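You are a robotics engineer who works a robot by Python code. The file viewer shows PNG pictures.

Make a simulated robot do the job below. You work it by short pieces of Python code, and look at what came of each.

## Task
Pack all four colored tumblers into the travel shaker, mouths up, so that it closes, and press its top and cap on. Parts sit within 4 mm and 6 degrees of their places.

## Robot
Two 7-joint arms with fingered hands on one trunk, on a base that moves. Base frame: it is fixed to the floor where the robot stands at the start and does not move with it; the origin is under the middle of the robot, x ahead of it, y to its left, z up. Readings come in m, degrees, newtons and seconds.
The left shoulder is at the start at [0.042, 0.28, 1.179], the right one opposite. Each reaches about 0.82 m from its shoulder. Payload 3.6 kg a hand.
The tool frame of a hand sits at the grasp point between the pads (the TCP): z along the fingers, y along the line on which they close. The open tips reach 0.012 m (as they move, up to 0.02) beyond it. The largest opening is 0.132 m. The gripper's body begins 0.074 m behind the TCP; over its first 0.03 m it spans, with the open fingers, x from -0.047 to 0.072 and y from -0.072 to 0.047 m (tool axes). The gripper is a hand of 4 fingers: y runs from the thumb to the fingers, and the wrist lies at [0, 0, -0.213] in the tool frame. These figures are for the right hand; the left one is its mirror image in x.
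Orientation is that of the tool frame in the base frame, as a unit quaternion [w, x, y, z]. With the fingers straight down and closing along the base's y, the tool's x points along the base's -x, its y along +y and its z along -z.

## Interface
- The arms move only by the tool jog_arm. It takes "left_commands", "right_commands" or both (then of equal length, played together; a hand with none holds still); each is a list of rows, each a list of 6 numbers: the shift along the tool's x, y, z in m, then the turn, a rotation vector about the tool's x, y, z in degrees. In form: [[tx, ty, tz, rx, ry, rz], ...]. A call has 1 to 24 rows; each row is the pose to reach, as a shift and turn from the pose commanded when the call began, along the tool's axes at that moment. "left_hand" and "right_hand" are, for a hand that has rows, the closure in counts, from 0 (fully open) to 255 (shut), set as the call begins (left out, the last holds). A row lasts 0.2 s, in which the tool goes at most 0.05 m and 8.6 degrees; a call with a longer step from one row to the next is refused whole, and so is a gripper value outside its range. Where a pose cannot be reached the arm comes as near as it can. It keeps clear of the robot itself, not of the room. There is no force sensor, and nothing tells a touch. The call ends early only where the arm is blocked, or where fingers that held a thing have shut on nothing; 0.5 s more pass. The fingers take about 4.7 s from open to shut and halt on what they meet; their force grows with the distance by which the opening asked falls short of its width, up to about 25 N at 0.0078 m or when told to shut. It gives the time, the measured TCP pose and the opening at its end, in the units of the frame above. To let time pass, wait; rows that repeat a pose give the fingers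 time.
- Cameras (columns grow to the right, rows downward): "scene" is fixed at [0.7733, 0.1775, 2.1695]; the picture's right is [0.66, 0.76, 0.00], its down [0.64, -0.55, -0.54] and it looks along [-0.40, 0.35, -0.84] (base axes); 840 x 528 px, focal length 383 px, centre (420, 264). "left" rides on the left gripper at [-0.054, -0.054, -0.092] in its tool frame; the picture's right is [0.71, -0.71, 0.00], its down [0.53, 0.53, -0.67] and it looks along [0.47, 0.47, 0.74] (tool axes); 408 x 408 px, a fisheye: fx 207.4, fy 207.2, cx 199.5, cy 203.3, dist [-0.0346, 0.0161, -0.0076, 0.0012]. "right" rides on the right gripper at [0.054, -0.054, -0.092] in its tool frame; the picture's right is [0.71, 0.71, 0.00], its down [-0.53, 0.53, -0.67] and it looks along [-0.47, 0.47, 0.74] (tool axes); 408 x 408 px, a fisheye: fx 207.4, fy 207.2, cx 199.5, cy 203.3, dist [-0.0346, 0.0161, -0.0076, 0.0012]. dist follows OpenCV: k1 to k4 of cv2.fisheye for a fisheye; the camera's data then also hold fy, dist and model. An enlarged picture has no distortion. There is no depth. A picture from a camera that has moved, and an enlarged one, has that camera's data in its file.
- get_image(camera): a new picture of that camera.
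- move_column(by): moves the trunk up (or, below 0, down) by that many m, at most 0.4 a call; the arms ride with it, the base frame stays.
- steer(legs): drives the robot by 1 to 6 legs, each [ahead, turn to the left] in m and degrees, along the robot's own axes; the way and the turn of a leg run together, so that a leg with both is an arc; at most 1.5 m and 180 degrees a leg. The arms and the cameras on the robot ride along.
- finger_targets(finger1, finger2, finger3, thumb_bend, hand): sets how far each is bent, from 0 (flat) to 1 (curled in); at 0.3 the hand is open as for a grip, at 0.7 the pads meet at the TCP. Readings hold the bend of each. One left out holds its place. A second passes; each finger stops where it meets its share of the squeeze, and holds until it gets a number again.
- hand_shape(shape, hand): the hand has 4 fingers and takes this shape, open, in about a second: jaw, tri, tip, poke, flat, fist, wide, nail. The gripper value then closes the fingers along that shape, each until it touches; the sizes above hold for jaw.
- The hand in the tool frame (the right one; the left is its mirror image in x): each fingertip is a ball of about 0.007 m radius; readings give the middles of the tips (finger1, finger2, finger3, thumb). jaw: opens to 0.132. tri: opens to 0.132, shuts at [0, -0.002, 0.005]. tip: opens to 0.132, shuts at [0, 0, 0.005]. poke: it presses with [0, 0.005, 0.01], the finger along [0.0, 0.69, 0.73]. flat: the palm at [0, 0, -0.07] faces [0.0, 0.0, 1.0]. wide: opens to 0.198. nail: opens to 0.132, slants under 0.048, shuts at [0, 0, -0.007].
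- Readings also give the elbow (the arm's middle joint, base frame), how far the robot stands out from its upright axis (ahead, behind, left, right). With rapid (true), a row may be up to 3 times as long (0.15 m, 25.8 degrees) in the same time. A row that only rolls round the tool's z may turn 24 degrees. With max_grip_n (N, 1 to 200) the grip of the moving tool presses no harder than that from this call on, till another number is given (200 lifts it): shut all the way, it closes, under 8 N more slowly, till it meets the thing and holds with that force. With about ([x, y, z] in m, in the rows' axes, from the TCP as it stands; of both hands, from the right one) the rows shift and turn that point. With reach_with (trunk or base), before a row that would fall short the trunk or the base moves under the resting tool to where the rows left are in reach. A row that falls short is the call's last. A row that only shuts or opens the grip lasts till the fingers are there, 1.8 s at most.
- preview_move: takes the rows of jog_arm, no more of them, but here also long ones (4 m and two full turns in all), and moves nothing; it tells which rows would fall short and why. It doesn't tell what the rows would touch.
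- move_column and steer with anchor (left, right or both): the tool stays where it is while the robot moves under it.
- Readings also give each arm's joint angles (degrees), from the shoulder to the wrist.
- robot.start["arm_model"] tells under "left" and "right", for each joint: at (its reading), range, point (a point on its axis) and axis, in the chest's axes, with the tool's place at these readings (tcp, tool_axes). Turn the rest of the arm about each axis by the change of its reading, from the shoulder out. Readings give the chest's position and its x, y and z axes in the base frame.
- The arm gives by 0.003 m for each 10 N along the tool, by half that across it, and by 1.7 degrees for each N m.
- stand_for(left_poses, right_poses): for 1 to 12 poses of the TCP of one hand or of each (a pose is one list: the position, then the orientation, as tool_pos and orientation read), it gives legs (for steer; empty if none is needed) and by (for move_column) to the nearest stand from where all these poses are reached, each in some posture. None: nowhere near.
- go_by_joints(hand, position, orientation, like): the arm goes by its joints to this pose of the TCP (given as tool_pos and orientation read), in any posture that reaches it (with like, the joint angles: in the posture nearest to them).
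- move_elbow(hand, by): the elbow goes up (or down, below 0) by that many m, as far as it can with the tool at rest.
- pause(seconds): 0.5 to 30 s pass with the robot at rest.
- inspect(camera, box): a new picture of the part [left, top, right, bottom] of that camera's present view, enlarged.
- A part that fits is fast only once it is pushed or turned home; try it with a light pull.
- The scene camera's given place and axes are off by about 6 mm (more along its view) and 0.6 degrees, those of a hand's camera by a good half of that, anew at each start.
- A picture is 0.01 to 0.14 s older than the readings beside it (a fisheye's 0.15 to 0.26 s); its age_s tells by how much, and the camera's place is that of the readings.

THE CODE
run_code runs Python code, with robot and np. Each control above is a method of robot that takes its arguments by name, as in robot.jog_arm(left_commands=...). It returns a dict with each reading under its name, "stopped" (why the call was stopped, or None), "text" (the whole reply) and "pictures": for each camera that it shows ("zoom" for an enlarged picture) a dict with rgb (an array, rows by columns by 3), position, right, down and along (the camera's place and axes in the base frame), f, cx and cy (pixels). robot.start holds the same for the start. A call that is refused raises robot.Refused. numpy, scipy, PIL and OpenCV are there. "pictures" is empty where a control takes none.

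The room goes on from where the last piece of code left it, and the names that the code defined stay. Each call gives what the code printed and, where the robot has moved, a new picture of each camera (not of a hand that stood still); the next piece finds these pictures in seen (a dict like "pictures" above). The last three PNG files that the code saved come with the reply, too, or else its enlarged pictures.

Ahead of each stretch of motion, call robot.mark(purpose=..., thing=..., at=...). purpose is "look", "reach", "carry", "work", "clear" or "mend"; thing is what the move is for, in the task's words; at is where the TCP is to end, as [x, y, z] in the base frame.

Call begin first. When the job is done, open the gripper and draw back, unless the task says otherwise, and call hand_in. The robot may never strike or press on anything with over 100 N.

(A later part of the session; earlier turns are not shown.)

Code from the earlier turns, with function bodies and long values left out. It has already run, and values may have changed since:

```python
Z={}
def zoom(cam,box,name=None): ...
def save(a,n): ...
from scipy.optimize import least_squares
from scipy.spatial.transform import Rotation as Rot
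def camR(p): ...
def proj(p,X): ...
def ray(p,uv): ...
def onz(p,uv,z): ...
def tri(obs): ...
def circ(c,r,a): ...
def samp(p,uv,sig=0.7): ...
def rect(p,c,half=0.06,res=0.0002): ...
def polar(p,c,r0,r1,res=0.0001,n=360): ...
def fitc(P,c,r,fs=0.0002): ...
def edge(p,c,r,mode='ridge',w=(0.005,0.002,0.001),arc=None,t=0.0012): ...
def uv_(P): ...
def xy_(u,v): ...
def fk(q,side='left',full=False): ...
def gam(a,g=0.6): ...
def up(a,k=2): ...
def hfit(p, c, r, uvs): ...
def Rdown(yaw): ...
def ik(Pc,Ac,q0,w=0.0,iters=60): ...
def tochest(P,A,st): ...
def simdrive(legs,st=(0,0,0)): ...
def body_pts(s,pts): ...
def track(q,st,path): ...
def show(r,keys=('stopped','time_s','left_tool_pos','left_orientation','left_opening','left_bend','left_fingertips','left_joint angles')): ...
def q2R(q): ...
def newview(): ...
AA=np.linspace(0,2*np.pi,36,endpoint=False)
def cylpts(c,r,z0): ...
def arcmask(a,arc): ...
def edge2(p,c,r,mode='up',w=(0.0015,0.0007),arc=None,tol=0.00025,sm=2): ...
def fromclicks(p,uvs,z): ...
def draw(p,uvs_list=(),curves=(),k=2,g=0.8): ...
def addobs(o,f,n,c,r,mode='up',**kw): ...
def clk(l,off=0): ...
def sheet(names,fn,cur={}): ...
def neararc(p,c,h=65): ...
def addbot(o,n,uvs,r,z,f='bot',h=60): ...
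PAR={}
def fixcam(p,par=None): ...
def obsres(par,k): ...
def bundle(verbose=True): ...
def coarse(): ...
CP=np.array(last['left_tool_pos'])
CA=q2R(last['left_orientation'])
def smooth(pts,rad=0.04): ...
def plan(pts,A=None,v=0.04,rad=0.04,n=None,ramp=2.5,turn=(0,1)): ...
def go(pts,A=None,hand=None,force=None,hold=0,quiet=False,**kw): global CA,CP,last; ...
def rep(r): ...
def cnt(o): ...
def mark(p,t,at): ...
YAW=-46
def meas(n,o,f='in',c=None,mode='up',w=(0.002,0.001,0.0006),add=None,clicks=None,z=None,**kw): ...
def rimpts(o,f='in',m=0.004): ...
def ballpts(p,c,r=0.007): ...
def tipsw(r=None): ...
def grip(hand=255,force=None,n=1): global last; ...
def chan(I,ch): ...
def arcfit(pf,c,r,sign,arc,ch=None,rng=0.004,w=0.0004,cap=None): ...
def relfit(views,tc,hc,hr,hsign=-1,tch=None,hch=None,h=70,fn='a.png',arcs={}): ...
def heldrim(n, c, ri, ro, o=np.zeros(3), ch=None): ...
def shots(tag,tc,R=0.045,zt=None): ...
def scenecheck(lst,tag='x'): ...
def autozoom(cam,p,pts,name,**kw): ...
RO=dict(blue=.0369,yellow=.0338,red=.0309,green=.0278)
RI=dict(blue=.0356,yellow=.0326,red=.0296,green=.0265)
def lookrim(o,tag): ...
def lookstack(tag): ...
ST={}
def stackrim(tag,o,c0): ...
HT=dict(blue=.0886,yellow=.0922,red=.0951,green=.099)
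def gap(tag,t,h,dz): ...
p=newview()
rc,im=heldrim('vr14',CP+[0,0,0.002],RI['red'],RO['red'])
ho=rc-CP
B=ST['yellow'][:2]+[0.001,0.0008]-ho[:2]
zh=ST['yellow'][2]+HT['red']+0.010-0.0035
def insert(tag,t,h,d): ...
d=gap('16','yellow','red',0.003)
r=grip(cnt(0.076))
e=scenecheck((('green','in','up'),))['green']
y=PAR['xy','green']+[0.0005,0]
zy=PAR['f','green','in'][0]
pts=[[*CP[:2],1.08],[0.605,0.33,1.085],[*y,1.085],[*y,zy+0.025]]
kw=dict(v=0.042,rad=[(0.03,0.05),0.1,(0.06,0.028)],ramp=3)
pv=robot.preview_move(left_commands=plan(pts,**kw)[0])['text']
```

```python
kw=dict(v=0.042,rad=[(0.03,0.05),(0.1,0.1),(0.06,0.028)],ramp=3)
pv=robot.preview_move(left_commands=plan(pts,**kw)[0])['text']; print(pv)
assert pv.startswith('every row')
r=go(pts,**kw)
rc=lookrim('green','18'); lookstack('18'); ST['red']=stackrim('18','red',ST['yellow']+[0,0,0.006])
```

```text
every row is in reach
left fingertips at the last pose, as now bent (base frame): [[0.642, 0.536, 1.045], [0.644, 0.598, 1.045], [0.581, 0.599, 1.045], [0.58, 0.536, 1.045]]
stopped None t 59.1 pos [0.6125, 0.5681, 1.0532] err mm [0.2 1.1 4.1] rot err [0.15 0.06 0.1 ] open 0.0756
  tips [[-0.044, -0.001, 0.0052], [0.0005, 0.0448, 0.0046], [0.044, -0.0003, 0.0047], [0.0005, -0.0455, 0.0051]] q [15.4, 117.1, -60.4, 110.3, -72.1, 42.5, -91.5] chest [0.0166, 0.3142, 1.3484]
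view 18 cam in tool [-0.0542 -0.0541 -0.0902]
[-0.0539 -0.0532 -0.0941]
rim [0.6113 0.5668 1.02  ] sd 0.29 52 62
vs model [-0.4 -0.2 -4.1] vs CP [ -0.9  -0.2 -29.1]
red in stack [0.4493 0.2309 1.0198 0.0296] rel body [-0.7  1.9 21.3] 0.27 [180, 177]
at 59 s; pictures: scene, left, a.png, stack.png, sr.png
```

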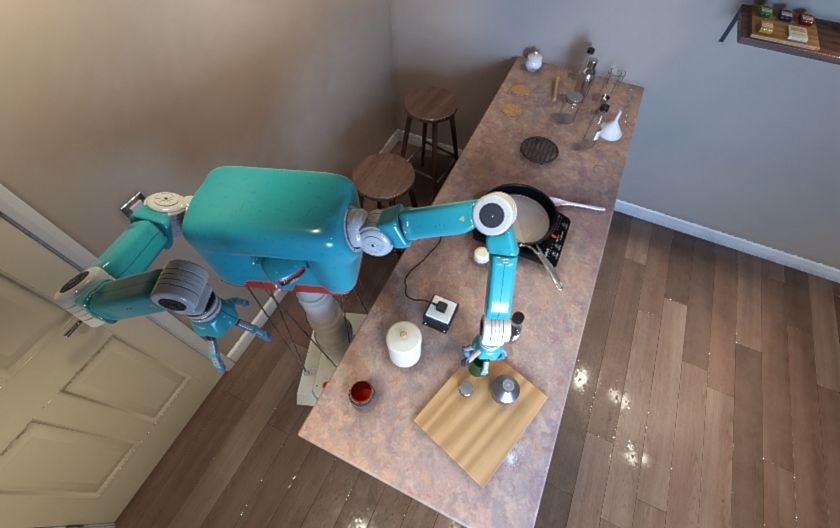

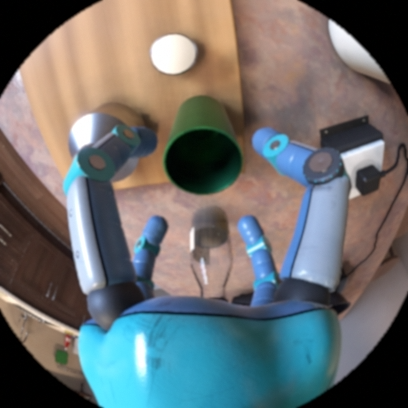

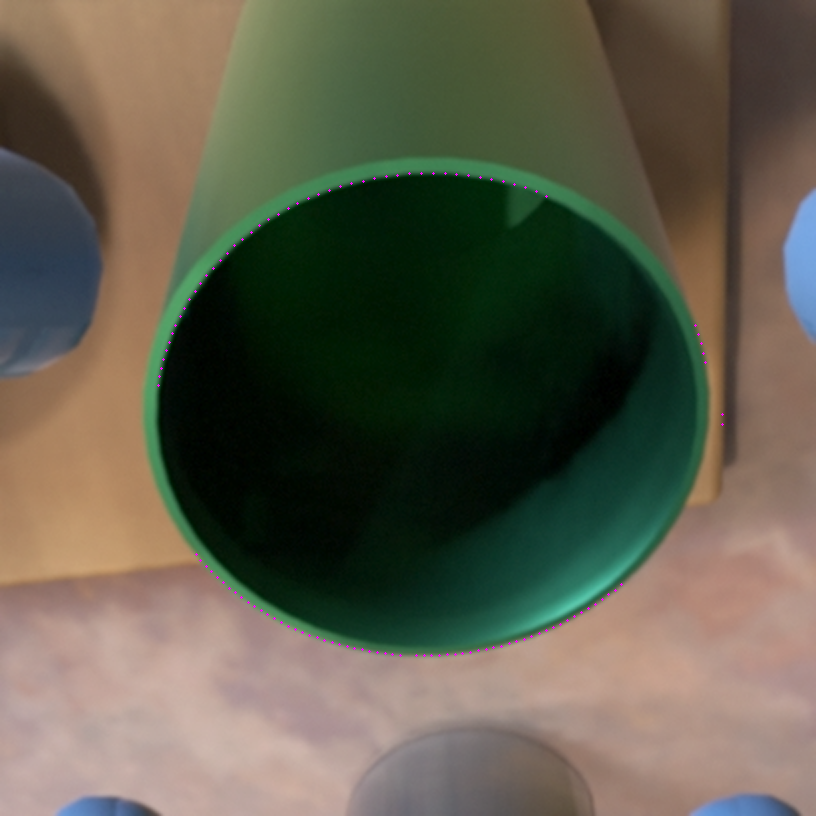

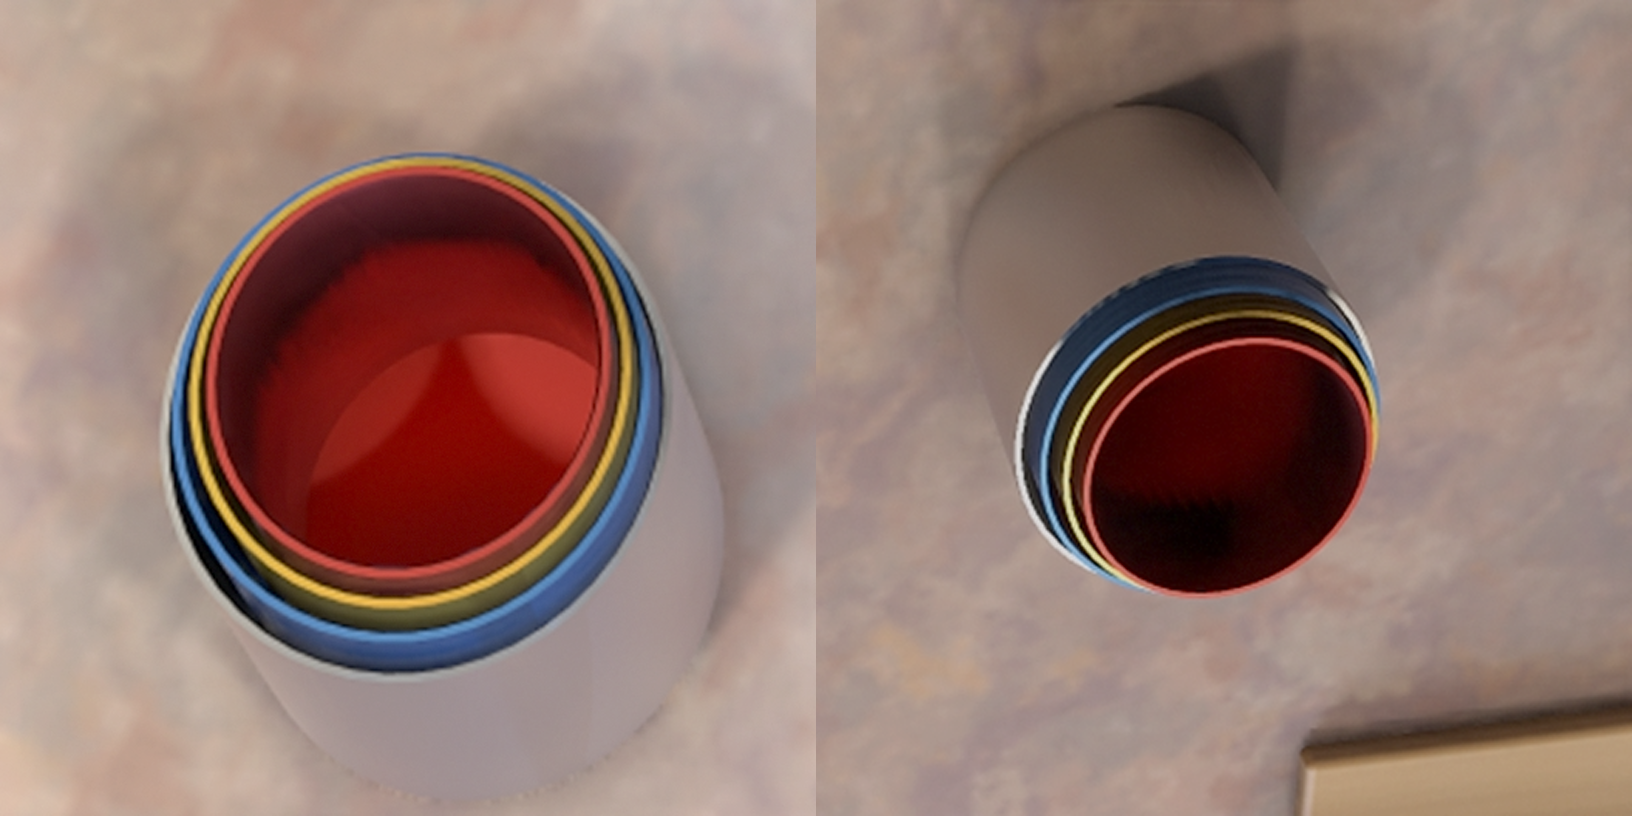

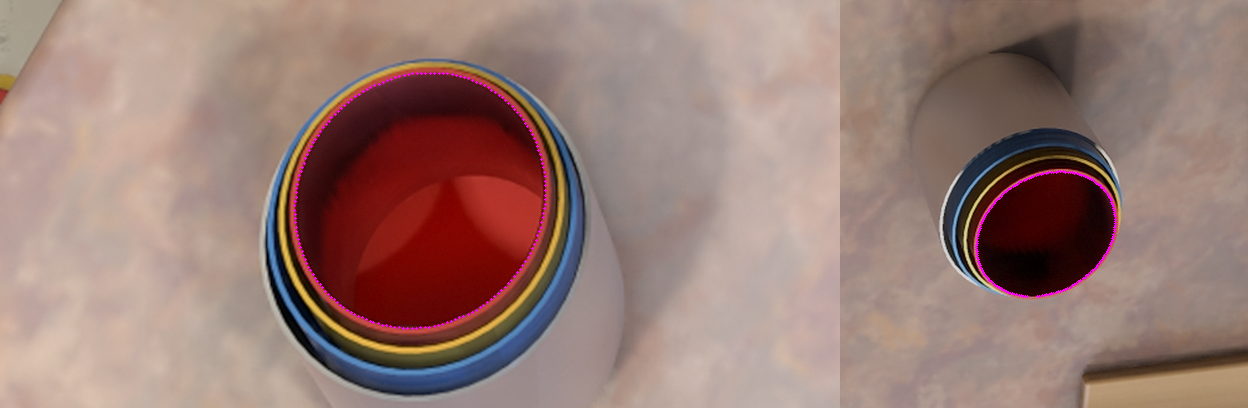

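```python
r=go([[*(rc[:2]+[0.0003,0.0]),rc[2]-0.0014]],v=0.014,ramp=1.5)
r=grip(255,10)
p=newview(); autozoom('left',p,circ(CP,0.04,AA),'vr19'); rc,im=heldrim('vr19',CP+[0,0,0.002],RI['green'],RO['green']); ho=rc-CP; print(np.round(ho*1000,1)); save(im,'held.png')
assert 0.048<r['left_opening']<0.057 and abs(ho[2]-0.002)<0.002
B=ST['red'][:2]+[0.0012,0.0014]-ho[:2]; zh=ST['red'][2]+HT['green']+0.010-0.0035
mark('carry','green tumbler',[*B,1.031])
pts=[[*CP[:2],1.09],[0.605,0.33,1.155],[*B,1.16],[*B,zh]]; kw=dict(v=0.04,rad=[(0.04,0.05),(0.09,0.09),(0.05,0.02)],ramp=4)
pv=robot.preview_move(left_commands=plan(pts,**kw)[0])['text']; print(pv)
assert pv.startswith('every row')
r=go(pts,**kw)
d=gap('20','red','green',0.010)
```

```text
stopped None t 60.2 pos [0.6105, 0.5688, 1.022] err mm [-1.1  2.   3.4] rot err [0.15 0.06 0.1 ] open 0.0756
  tips [[-0.044, -0.001, 0.0052], [0.0005, 0.0448, 0.0046], [0.044, -0.0003, 0.0047], [0.0005, -0.0455, 0.0051]] q [13.7, 112.6, -60.9, 108.7, -77.0, 40.6, -88.5] chest [0.0167, 0.3142, 1.3483]
stopped None t 61.8 pos [0.6105, 0.5688, 1.0221] err mm [-1.1  2.   3.5] rot err [0.15 0.06 0.1 ] open 0.0509
  tips [[-0.0332, -0.0001, 0.0058], [0.0007, 0.0318, 0.0054], [0.0319, -0.0002, 0.0048], [0.0001, -0.0313, 0.0054]] q [13.7, 112.7, -60.9, 108.7, -77.0, 40.5, -88.5] chest [0.0168, 0.3142, 1.3483]
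view 19 cam in tool [-0.055  -0.054  -0.0891]
rim [0.612  0.5696 1.02  ] sd 0.43 67 62
[0.4 2.8 1.3]
every row is in reach
left fingertips at the last pose, as now bent (base frame): [[0.472, 0.207, 1.122], [0.472, 0.253, 1.122], [0.428, 0.253, 1.122], [0.427, 0.209, 1.122]]
stopped None t 65.7 pos [0.4487, 0.2301, 1.1278] err mm [-1.4  0.6  2.5] rot err [0.15 0.06 0.1 ] open 0.051
  tips [[-0.0332, -0.0001, 0.0058], [0.0007, 0.0318, 0.0054], [0.0319, -0.0002, 0.0048], [0.0001, -0.0313, 0.0054]] q [55.5, 62.9, -50.2, 125.9, -96.1, 97.9, -19.0] chest [0.0179, 0.3141, 1.3457]
view 20 cam in tool [-0.0535 -0.0541 -0.0921]
[-0.0524 -0.0547 -0.0944]
v20 target off [0.8 1.3 0. ] 70 0.05 held-target [ 1.  -1.4 10. ] 69 0.11
s20 target off [-0.1  0.4  0. ] 68 0.05 held-target [ 1.  -1.7 10. ] 65 0.07
r20 target off [1.  1.4 0. ] 62 0.08 held-target [ 1.1 -1.1 10. ] 70 0.07
joint held-target mm [ 1.03 -1.49 10.32] sd 0.16
rim [0.449  0.2303 1.1288] sd 0.3 59 72
rim-target [ -0.3  -0.6 109. ]
at 66 s; pictures: scene, left, held.png, shots.png, a.png
```

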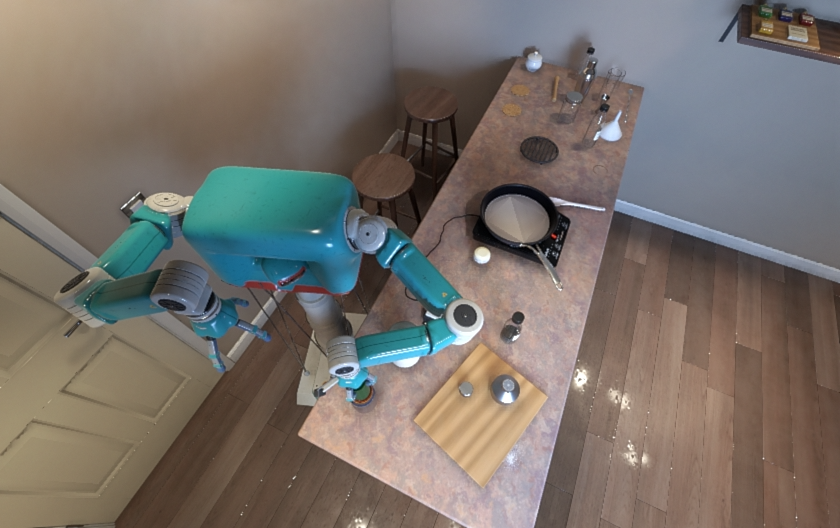

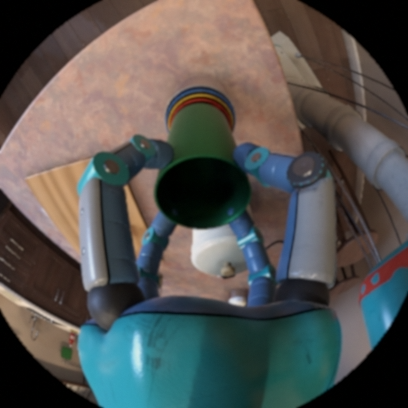

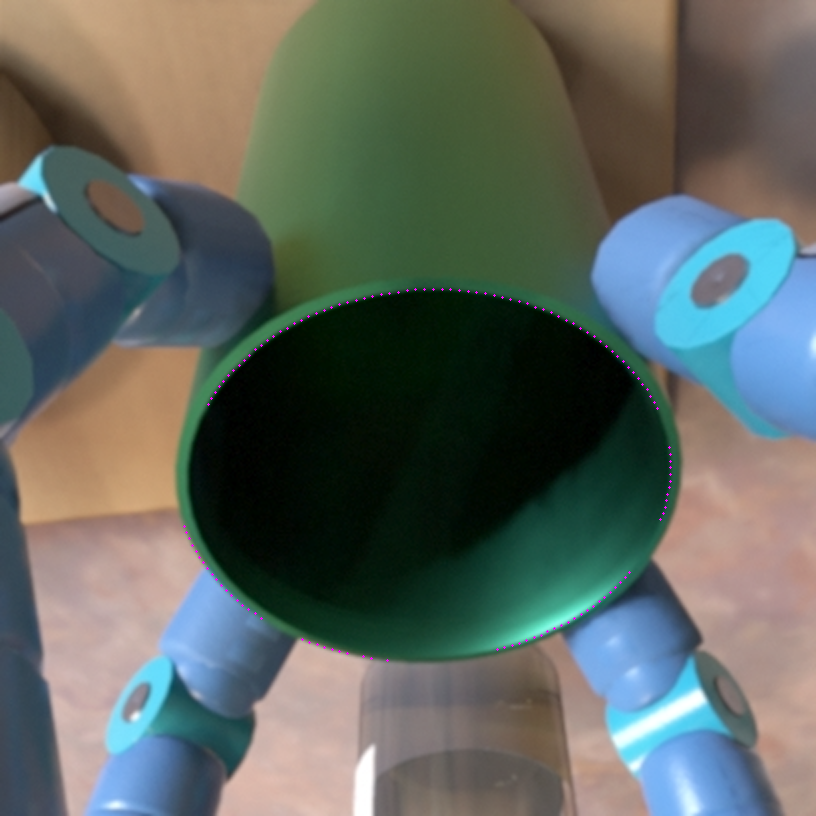

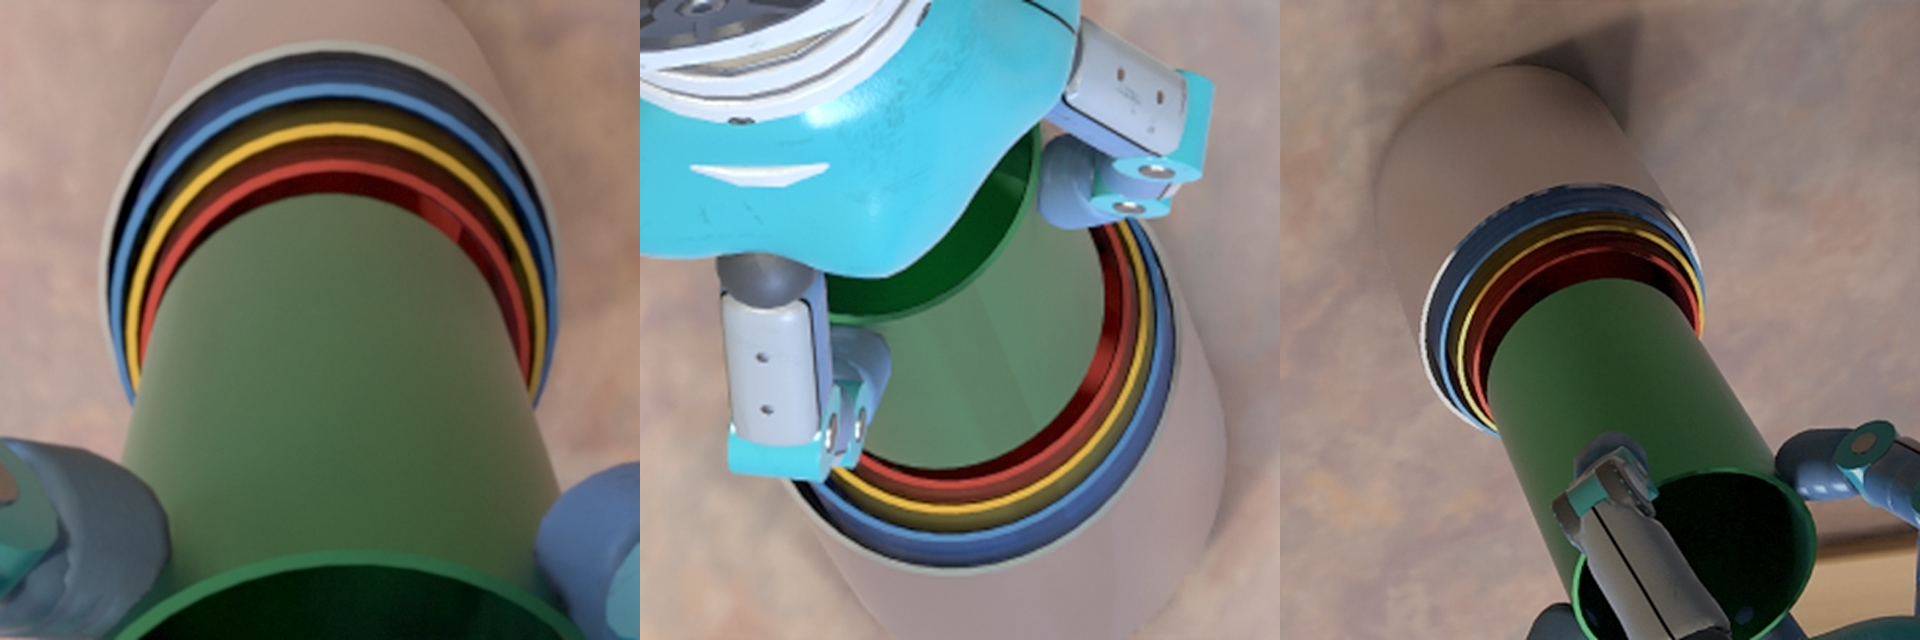

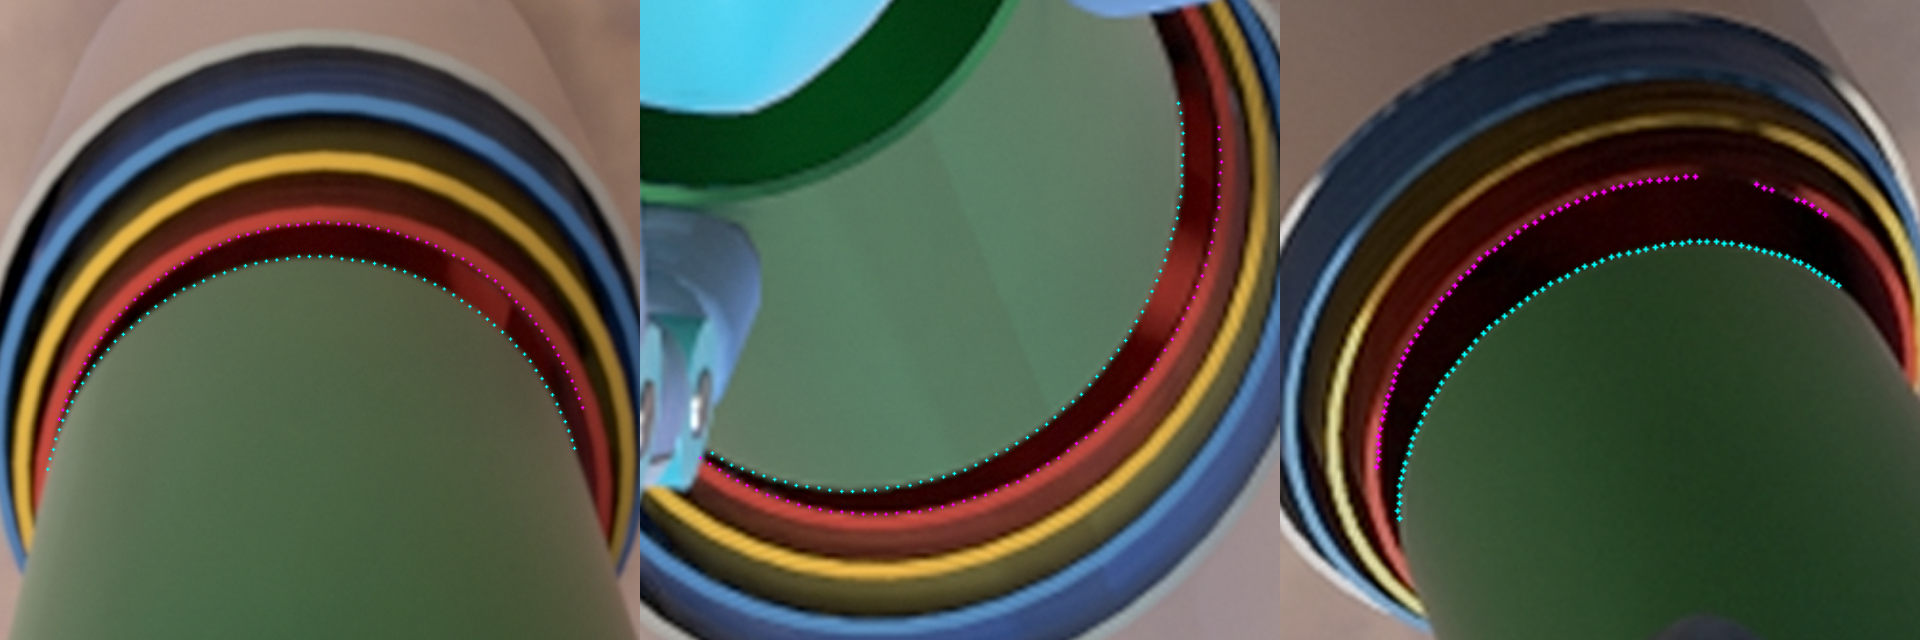

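```python
A1=Rot.from_rotvec([0.009,0.012,0]).as_matrix()@CA
r=go([CP+[-0.0002,0.0002,-0.0065]],A1,n=2)
d=gap('21','red','green',0.003)
if np.hypot(*d[:2])<0.0011: insert('22','red','green',d+[0,0,0.0007])
```

```text
stopped None t 66.6 pos [0.4494, 0.2298, 1.1217] err mm [-0.5  0.1  2.9] rot err [-0.19 -0.21  0.1 ] open 0.051
  tips [[-0.0332, -0.0001, 0.0058], [0.0007, 0.0318, 0.0054], [0.0319, -0.0002, 0.0048], [0.0001, -0.0313, 0.0054]] q [54.9, 62.6, -50.8, 125.3, -96.8, 97.4, -19.5] chest [0.0179, 0.3142, 1.3457]
view 21 cam in tool [-0.0538 -0.0526 -0.0897]
[-0.053  -0.0529 -0.0928]
v21 target off [1.1 1.9 0. ] 70 0.05 held-target [ 0.7 -1.6  3. ] 69 0.12
s21 target off [-0.1  0.4  0. ] 66 0.05 held-target [ 0.9 -1.5  3. ] 65 0.07
r21 target off [0.9 1.7 0. ] 57 0.07 held-target [ 0.7 -1.3  3. ] 70 0.07
joint held-target mm [ 0.8  -1.47  2.94] sd 0.13
rim [0.4491 0.2296 1.1219] sd 0.3 63 69
rim-target [ -0.2  -1.3 102.1]
at 67 s; pictures: scene, left, shots.png, a.png
```

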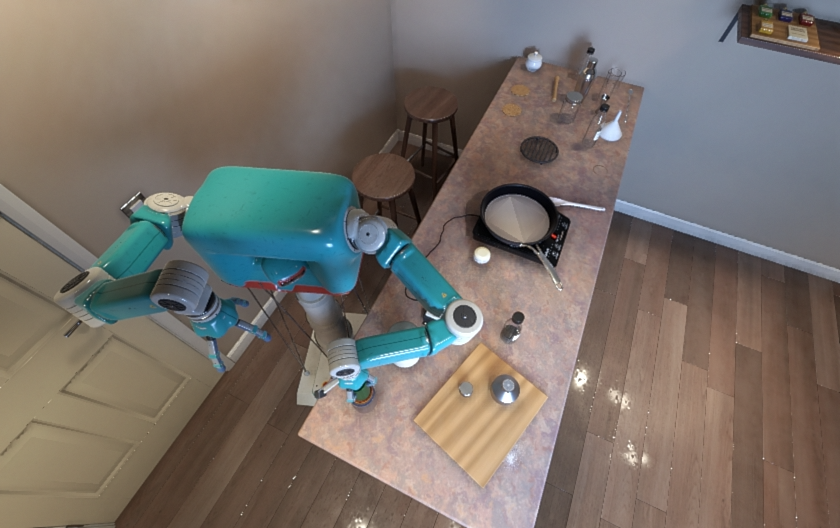

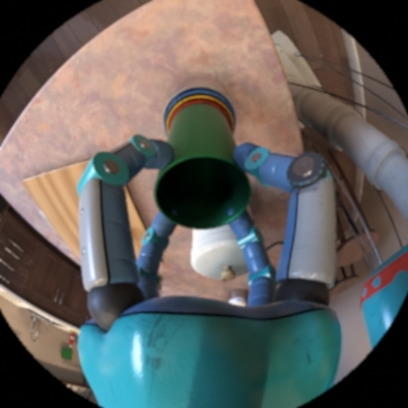

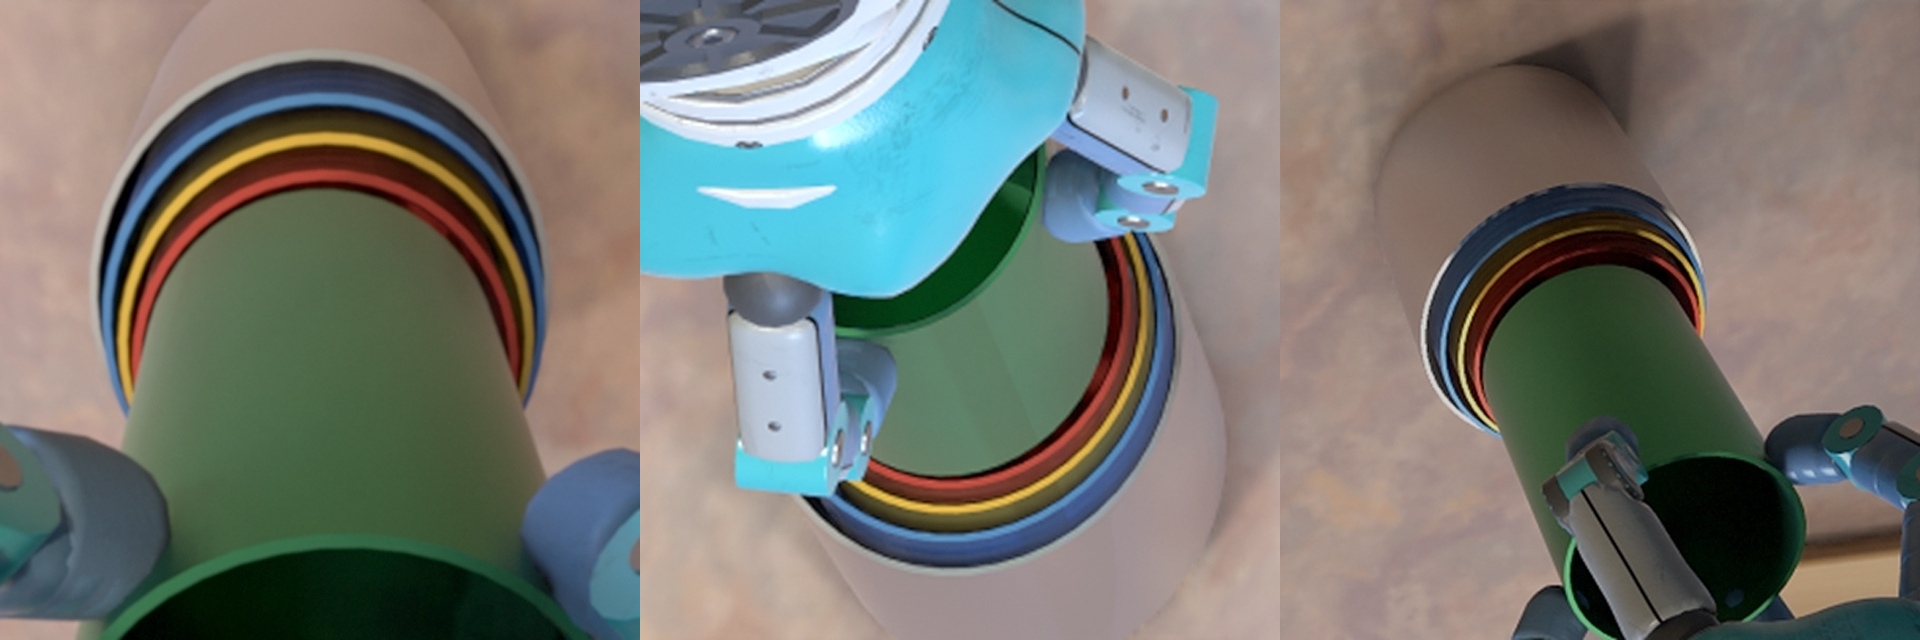

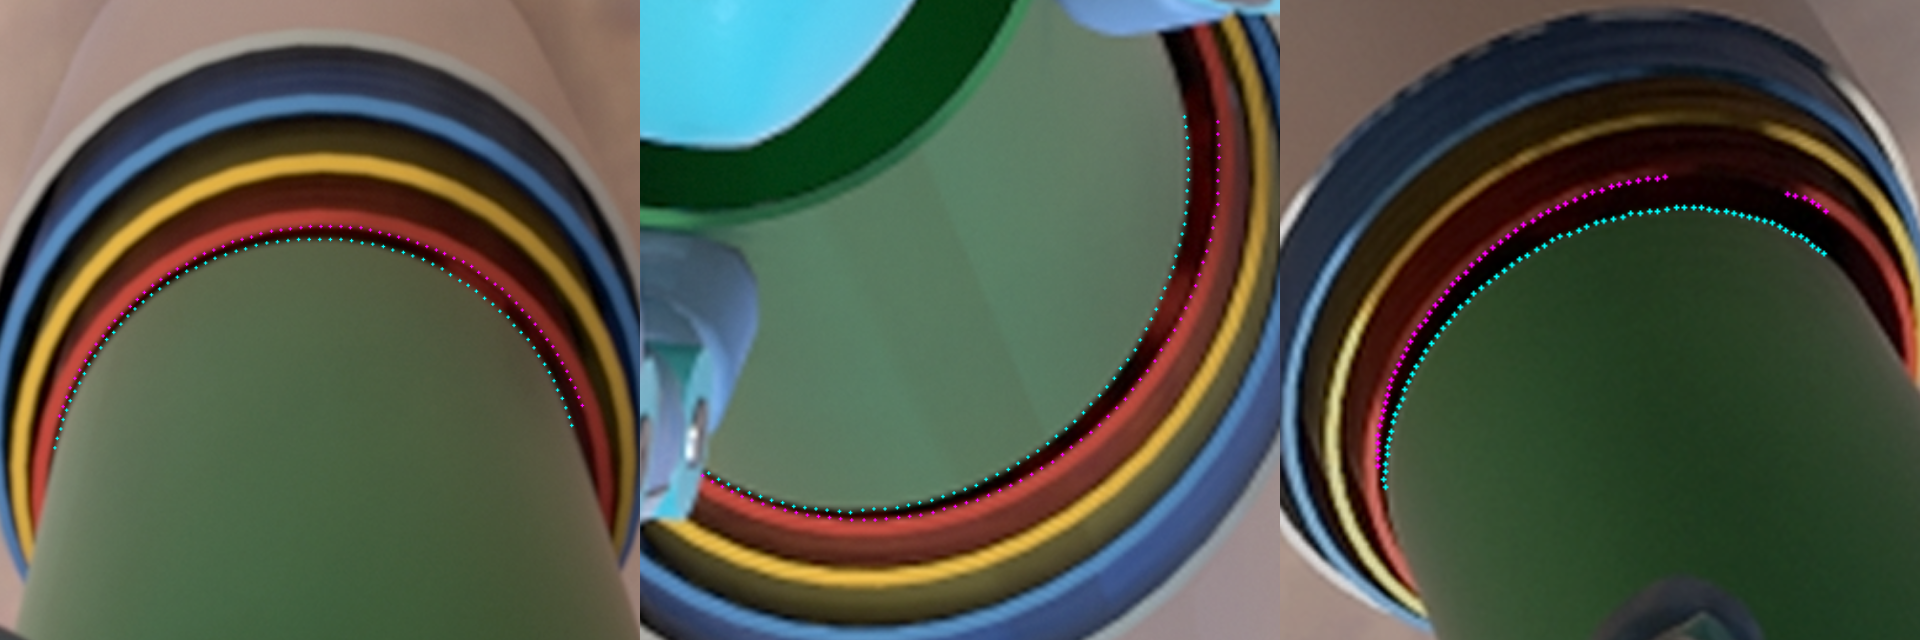

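```python
zend=CP[2]-(d[2]+HT['green']-0.0127)
B=CP[:2]+[-0.0007,0.0012]
r=go([[*B,CP[2]-0.0005],[*B,CP[2]-0.009]],n=4,ramp=2,rad=0.0005)
d=gap('22','red','green',-0.005)
```

```text
stopped None t 67.9 pos [0.4475, 0.2326, 1.1116] err mm [-1.7  1.7  1.8] rot err [ 0.07 -0.19  0.1 ] open 0.051
  tips [[-0.0318, 0.0004, 0.0047], [0.0007, 0.0318, 0.0054], [0.0319, -0.0002, 0.0048], [0.0001, -0.0313, 0.0054]] q [53.8, 62.6, -51.4, 125.6, -98.1, 96.6, -19.7] chest [0.0179, 0.3142, 1.3457]
view 22 cam in tool [-0.0554 -0.0538 -0.091 ]
[-0.0529 -0.054  -0.0926]
v22 target off [0.9 1.  0. ] 70 0.03 held-target [ 0.2  0.3 -5. ] 53 0.08
s22 target off [-0.   0.5  0. ] 65 0.04 held-target [ 0.3  0.4 -5. ] 64 0.1
r22 target off [0.9 1.7 0. ] 31 0.07 held-target [ 0.5  0.7 -5. ] 47 0.19
joint held-target mm [ 0.38  0.38 -4.56] sd 0.19
rim [0.4483 0.2319 1.113 ] sd 0.3 63 67
rim-target [-1.   1.  93.2]
at 68 s; pictures: scene, left, shots.png, a.png
```

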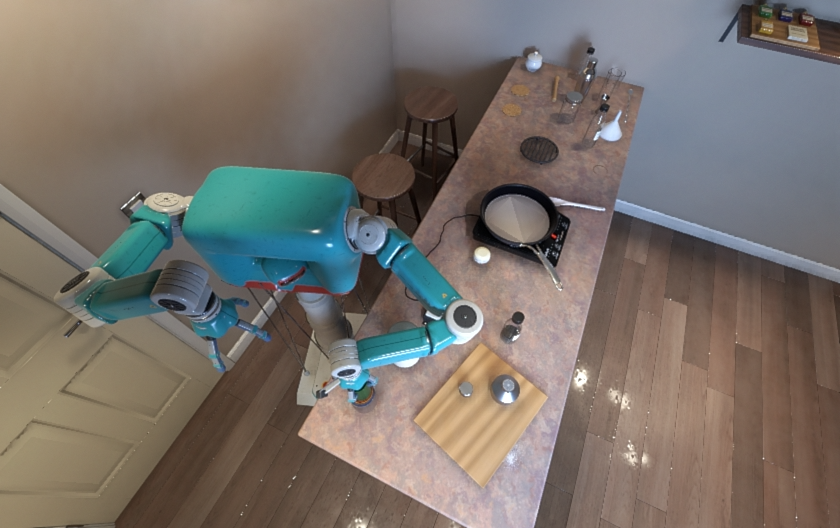

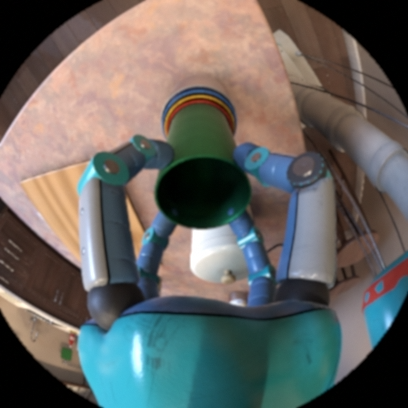

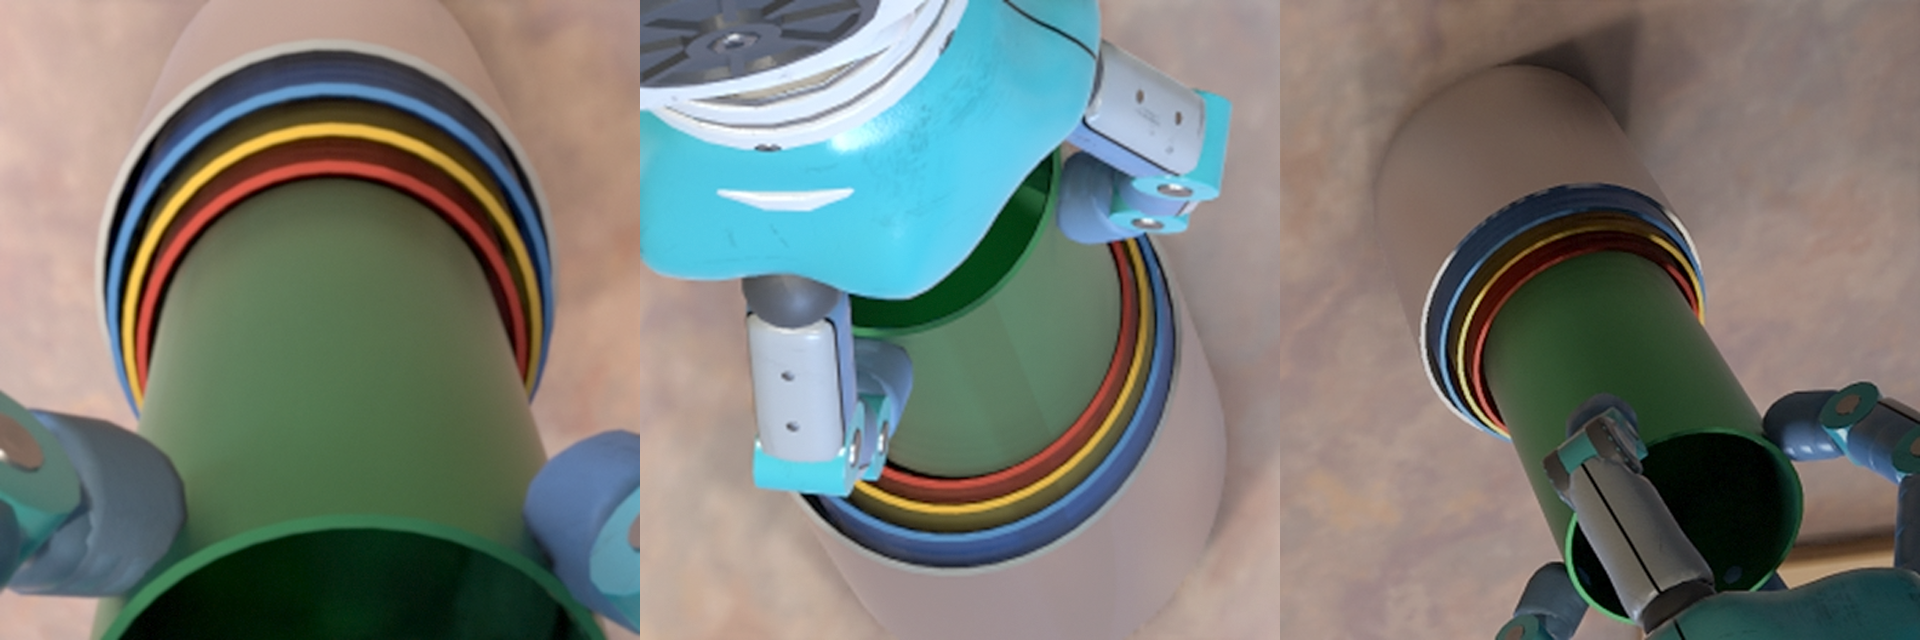

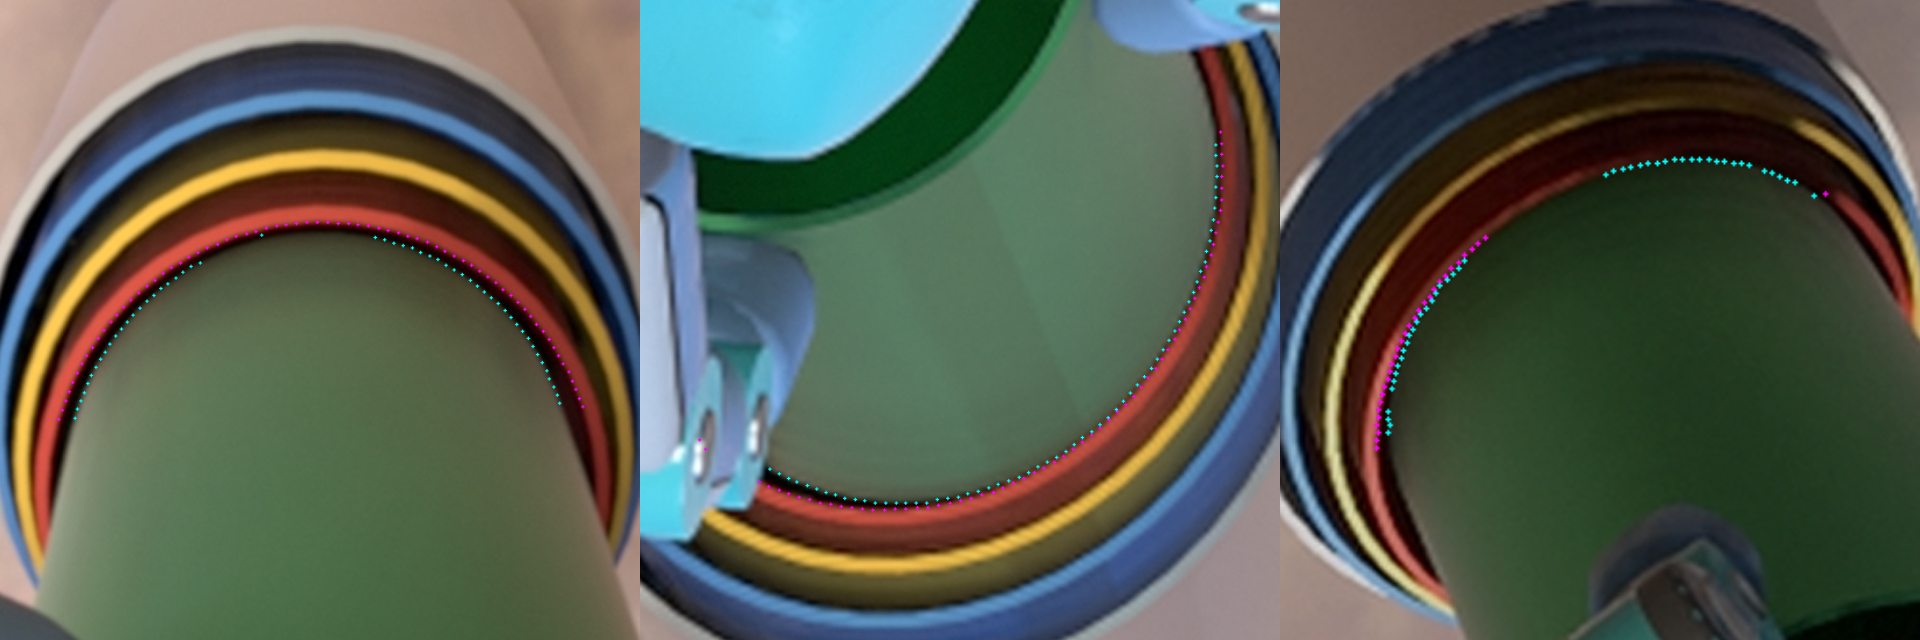

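```python
r=go([[*(CP[:2]+[0.0003,-0.0012]),zend]],v=0.013,ramp=2)
shots('23',ST['red'],0.043)
rc,im=heldrim('vr23',CP+[0,0.002,0.002],RI['green'],RO['green']); print('rim-target',np.round((rc-ST['red'])*1000,1),'vs CP',np.round((rc-CP)*1000,1))
assert r['stopped'] is None and rc[2]-ST['red'][2]<0.017
mark('clear','green tumbler',CP)
r=grip(cnt(0.070))
scenecheck((('top','sh','any'),('cap','top','any')))
pf=fixcam(Z['v0_top']); c=PAR['xy','top']
for nm,uvs in (('neck base',clk([(330,415),(360,391),(420,380),(480,393),(520,425)])),('skirt bottom',clk([(430,70),(600,103),(660,150),(700,220),(330,105)]))):
    s=least_squares(lambda q:np.hypot(*(onz(pf,uvs,q[0])[:,:2]-c).T)-q[1],[0.97,0.02]); print(nm,s.x,np.round(s.fun*1000,1))
```

```text
stopped None t 70.2 pos [0.4486, 0.2285, 1.0341] err mm [-0.9 -1.2  4.5] rot err [-0.13 -0.36  0.1 ] open 0.051
  tips [[-0.0318, 0.0004, 0.0047], [0.0007, 0.0318, 0.0054], [0.0319, -0.0002, 0.0048], [0.0001, -0.0313, 0.0054]] q [47.0, 58.6, -57.7, 120.9, -109.6, 90.1, -22.4] chest [0.0174, 0.3144, 1.3458]
view 23 cam in tool [-0.0546 -0.0521 -0.091 ]
[-0.0543 -0.0538 -0.0957]
rim [0.45   0.2312 1.0333] sd 0.3 61 70
rim-target [ 0.7  0.3 13.5] vs CP [0.5 1.5 3.7]
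stopped None t 71.3 pos [0.4487, 0.2291, 1.0312] err mm [-0.8 -0.6  1.6] rot err [-0.08 -0.25  0.1 ] open 0.0692
  tips [[-0.041, 0.0002, 0.0042], [0.0005, 0.0413, 0.0053], [0.0411, 0.0, 0.0053], [0.0005, -0.0411, 0.0047]] q [46.8, 58.7, -57.7, 120.9, -109.7, 89.9, -22.6] chest [0.0178, 0.3142, 1.3457]
sx_top top sh [0.7185 0.5814 0.9626] 0.04309 d [-0.  -0.1] 1.0 0.06
sx_cap cap top [0.636  0.4913 0.9444] 0.02065 d [-1.  -0.7] 0.57 1.11
neck base [0.9823 0.0188] [ 0.2 -0.5 -0.3  0.5  0.2]
skirt bottom [0.9213 0.0425] [-0.3  0.2 -0.1 -0.2  0.3]
at 71 s; pictures: scene, left, shots.png
```

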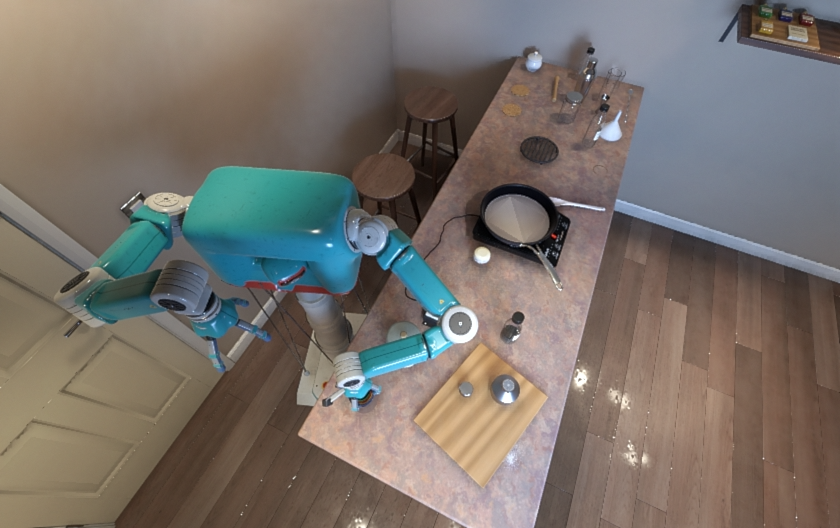

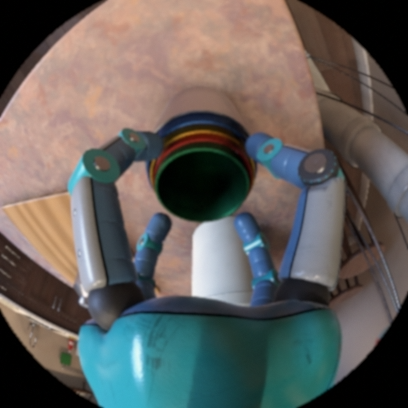

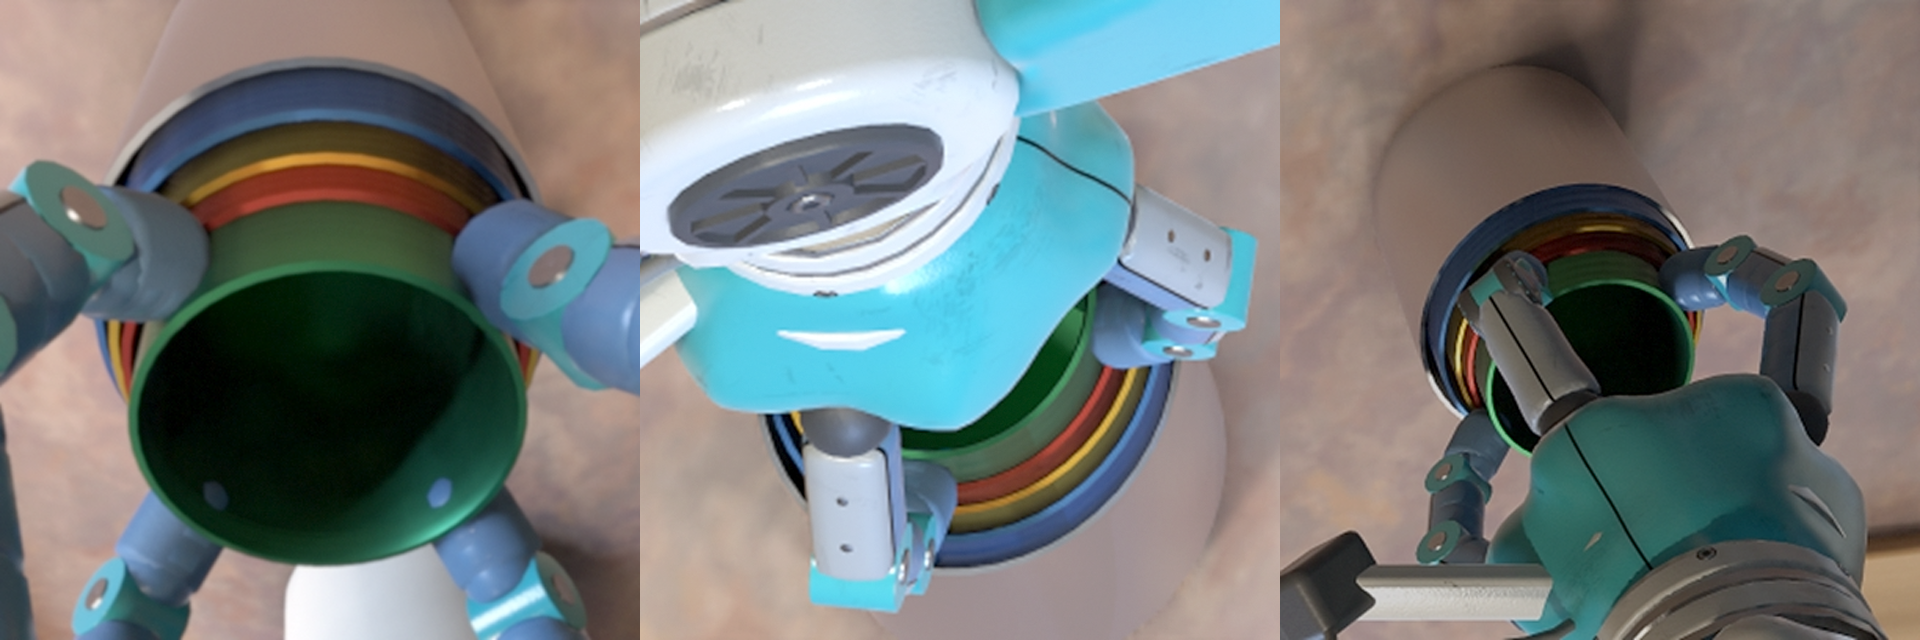

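```python
y=PAR['xy','top']; zy=PAR['f','top','str'][0]
mark('reach','shaker top',[*y,zy-0.006])
pts=[[*CP[:2],1.08],[0.62,0.34,1.08],[*y,1.07],[*y,zy+0.022]]; kw=dict(v=0.042,rad=[(0.025,0.05),(0.1,0.1),(0.06,0.035)],ramp=3)
pv=robot.preview_move(left_commands=plan(pts,Rdown(YAW),**kw)[0])['text']; print(pv)
assert pv.startswith('every row')
r=go(pts,Rdown(YAW),hand=cnt(0.063),**kw)
p=newview(); print(CA.T@(p['position']-CP))
autozoom('left',p,cylpts([*y,0.975],0.046,0.924),'v24'); autozoom('left',p,cylpts([*y,zy],0.022,0.98),'vn24')
lookstack('24'); ST['green']=stackrim('24','green',ST['red']+[0,0,0.006])
def circ3d(n,c,r,sign=0,arc=None,rng=0.005,ch=None):
    pf=fixcam(Z[n]); c=np.array(c,float)
    for rg in (rng,0.001):
        e=arcfit(pf,c,r,sign,arc,ch,rng=rg,w=0.0007 if rg==rng else 0.0004)
        s=least_squares(lambda q:np.hypot(*(onz(pf,e['uv'],q[2])[:,:2]-q[:2]).T)-r,e['c'],loss='cauchy',f_scale=0.0002,x_scale=0.001); c=s.x
    print(n,'circle',c,'vs CP',np.round((c-CP)*1000,1),e['n'],round(s.fun.std()*1000,2)); return c,draw(pf,[e['uv']])
c1,i1=circ3d('v24',[*y,0.9626-0.003],0.0431); c2,i2=circ3d('vn24',[*y,zy-0.003],0.0161)
save(np.hstack([i1,i2]),'a.png')
```

```text
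every row is in reach
left fingertips at the last pose, as now bent (base frame): [[0.747, 0.552, 1.018], [0.748, 0.61, 1.018], [0.69, 0.611, 1.018], [0.689, 0.553, 1.018]]
stopped None t 74.9 pos [0.7192, 0.5834, 1.022] err mm [0.7 2.  0.3] rot err [-0.02  0.26  0.1 ] open 0.0619
  tips [[-0.0387, -0.0001, 0.0055], [0.0006, 0.0376, 0.0054], [0.0389, -0.0003, 0.0066], [-0.0001, -0.0377, 0.0045]] q [15.7, 97.9, -49.4, 77.7, -72.4, 59.2, -107.3] chest [0.0176, 0.3145, 1.3457]
view 24 cam in tool [-0.0556 -0.0533 -0.0919]
[-0.055  -0.0511 -0.0922]
green in stack [0.4497 0.2292 1.0258 0.0266] rel body [-0.3  0.2 27.2] 0.19 [180, 178]
v24 circle [0.7176 0.5788 0.9604] vs CP [ -0.9  -2.6 -61.3] 108 0.1
vn24 circle [0.7174 0.579  0.9976] vs CP [ -1.1  -2.5 -24.1] 176 0.02
at 75 s; pictures: scene, left, stack.png, sr.png, a.png
```

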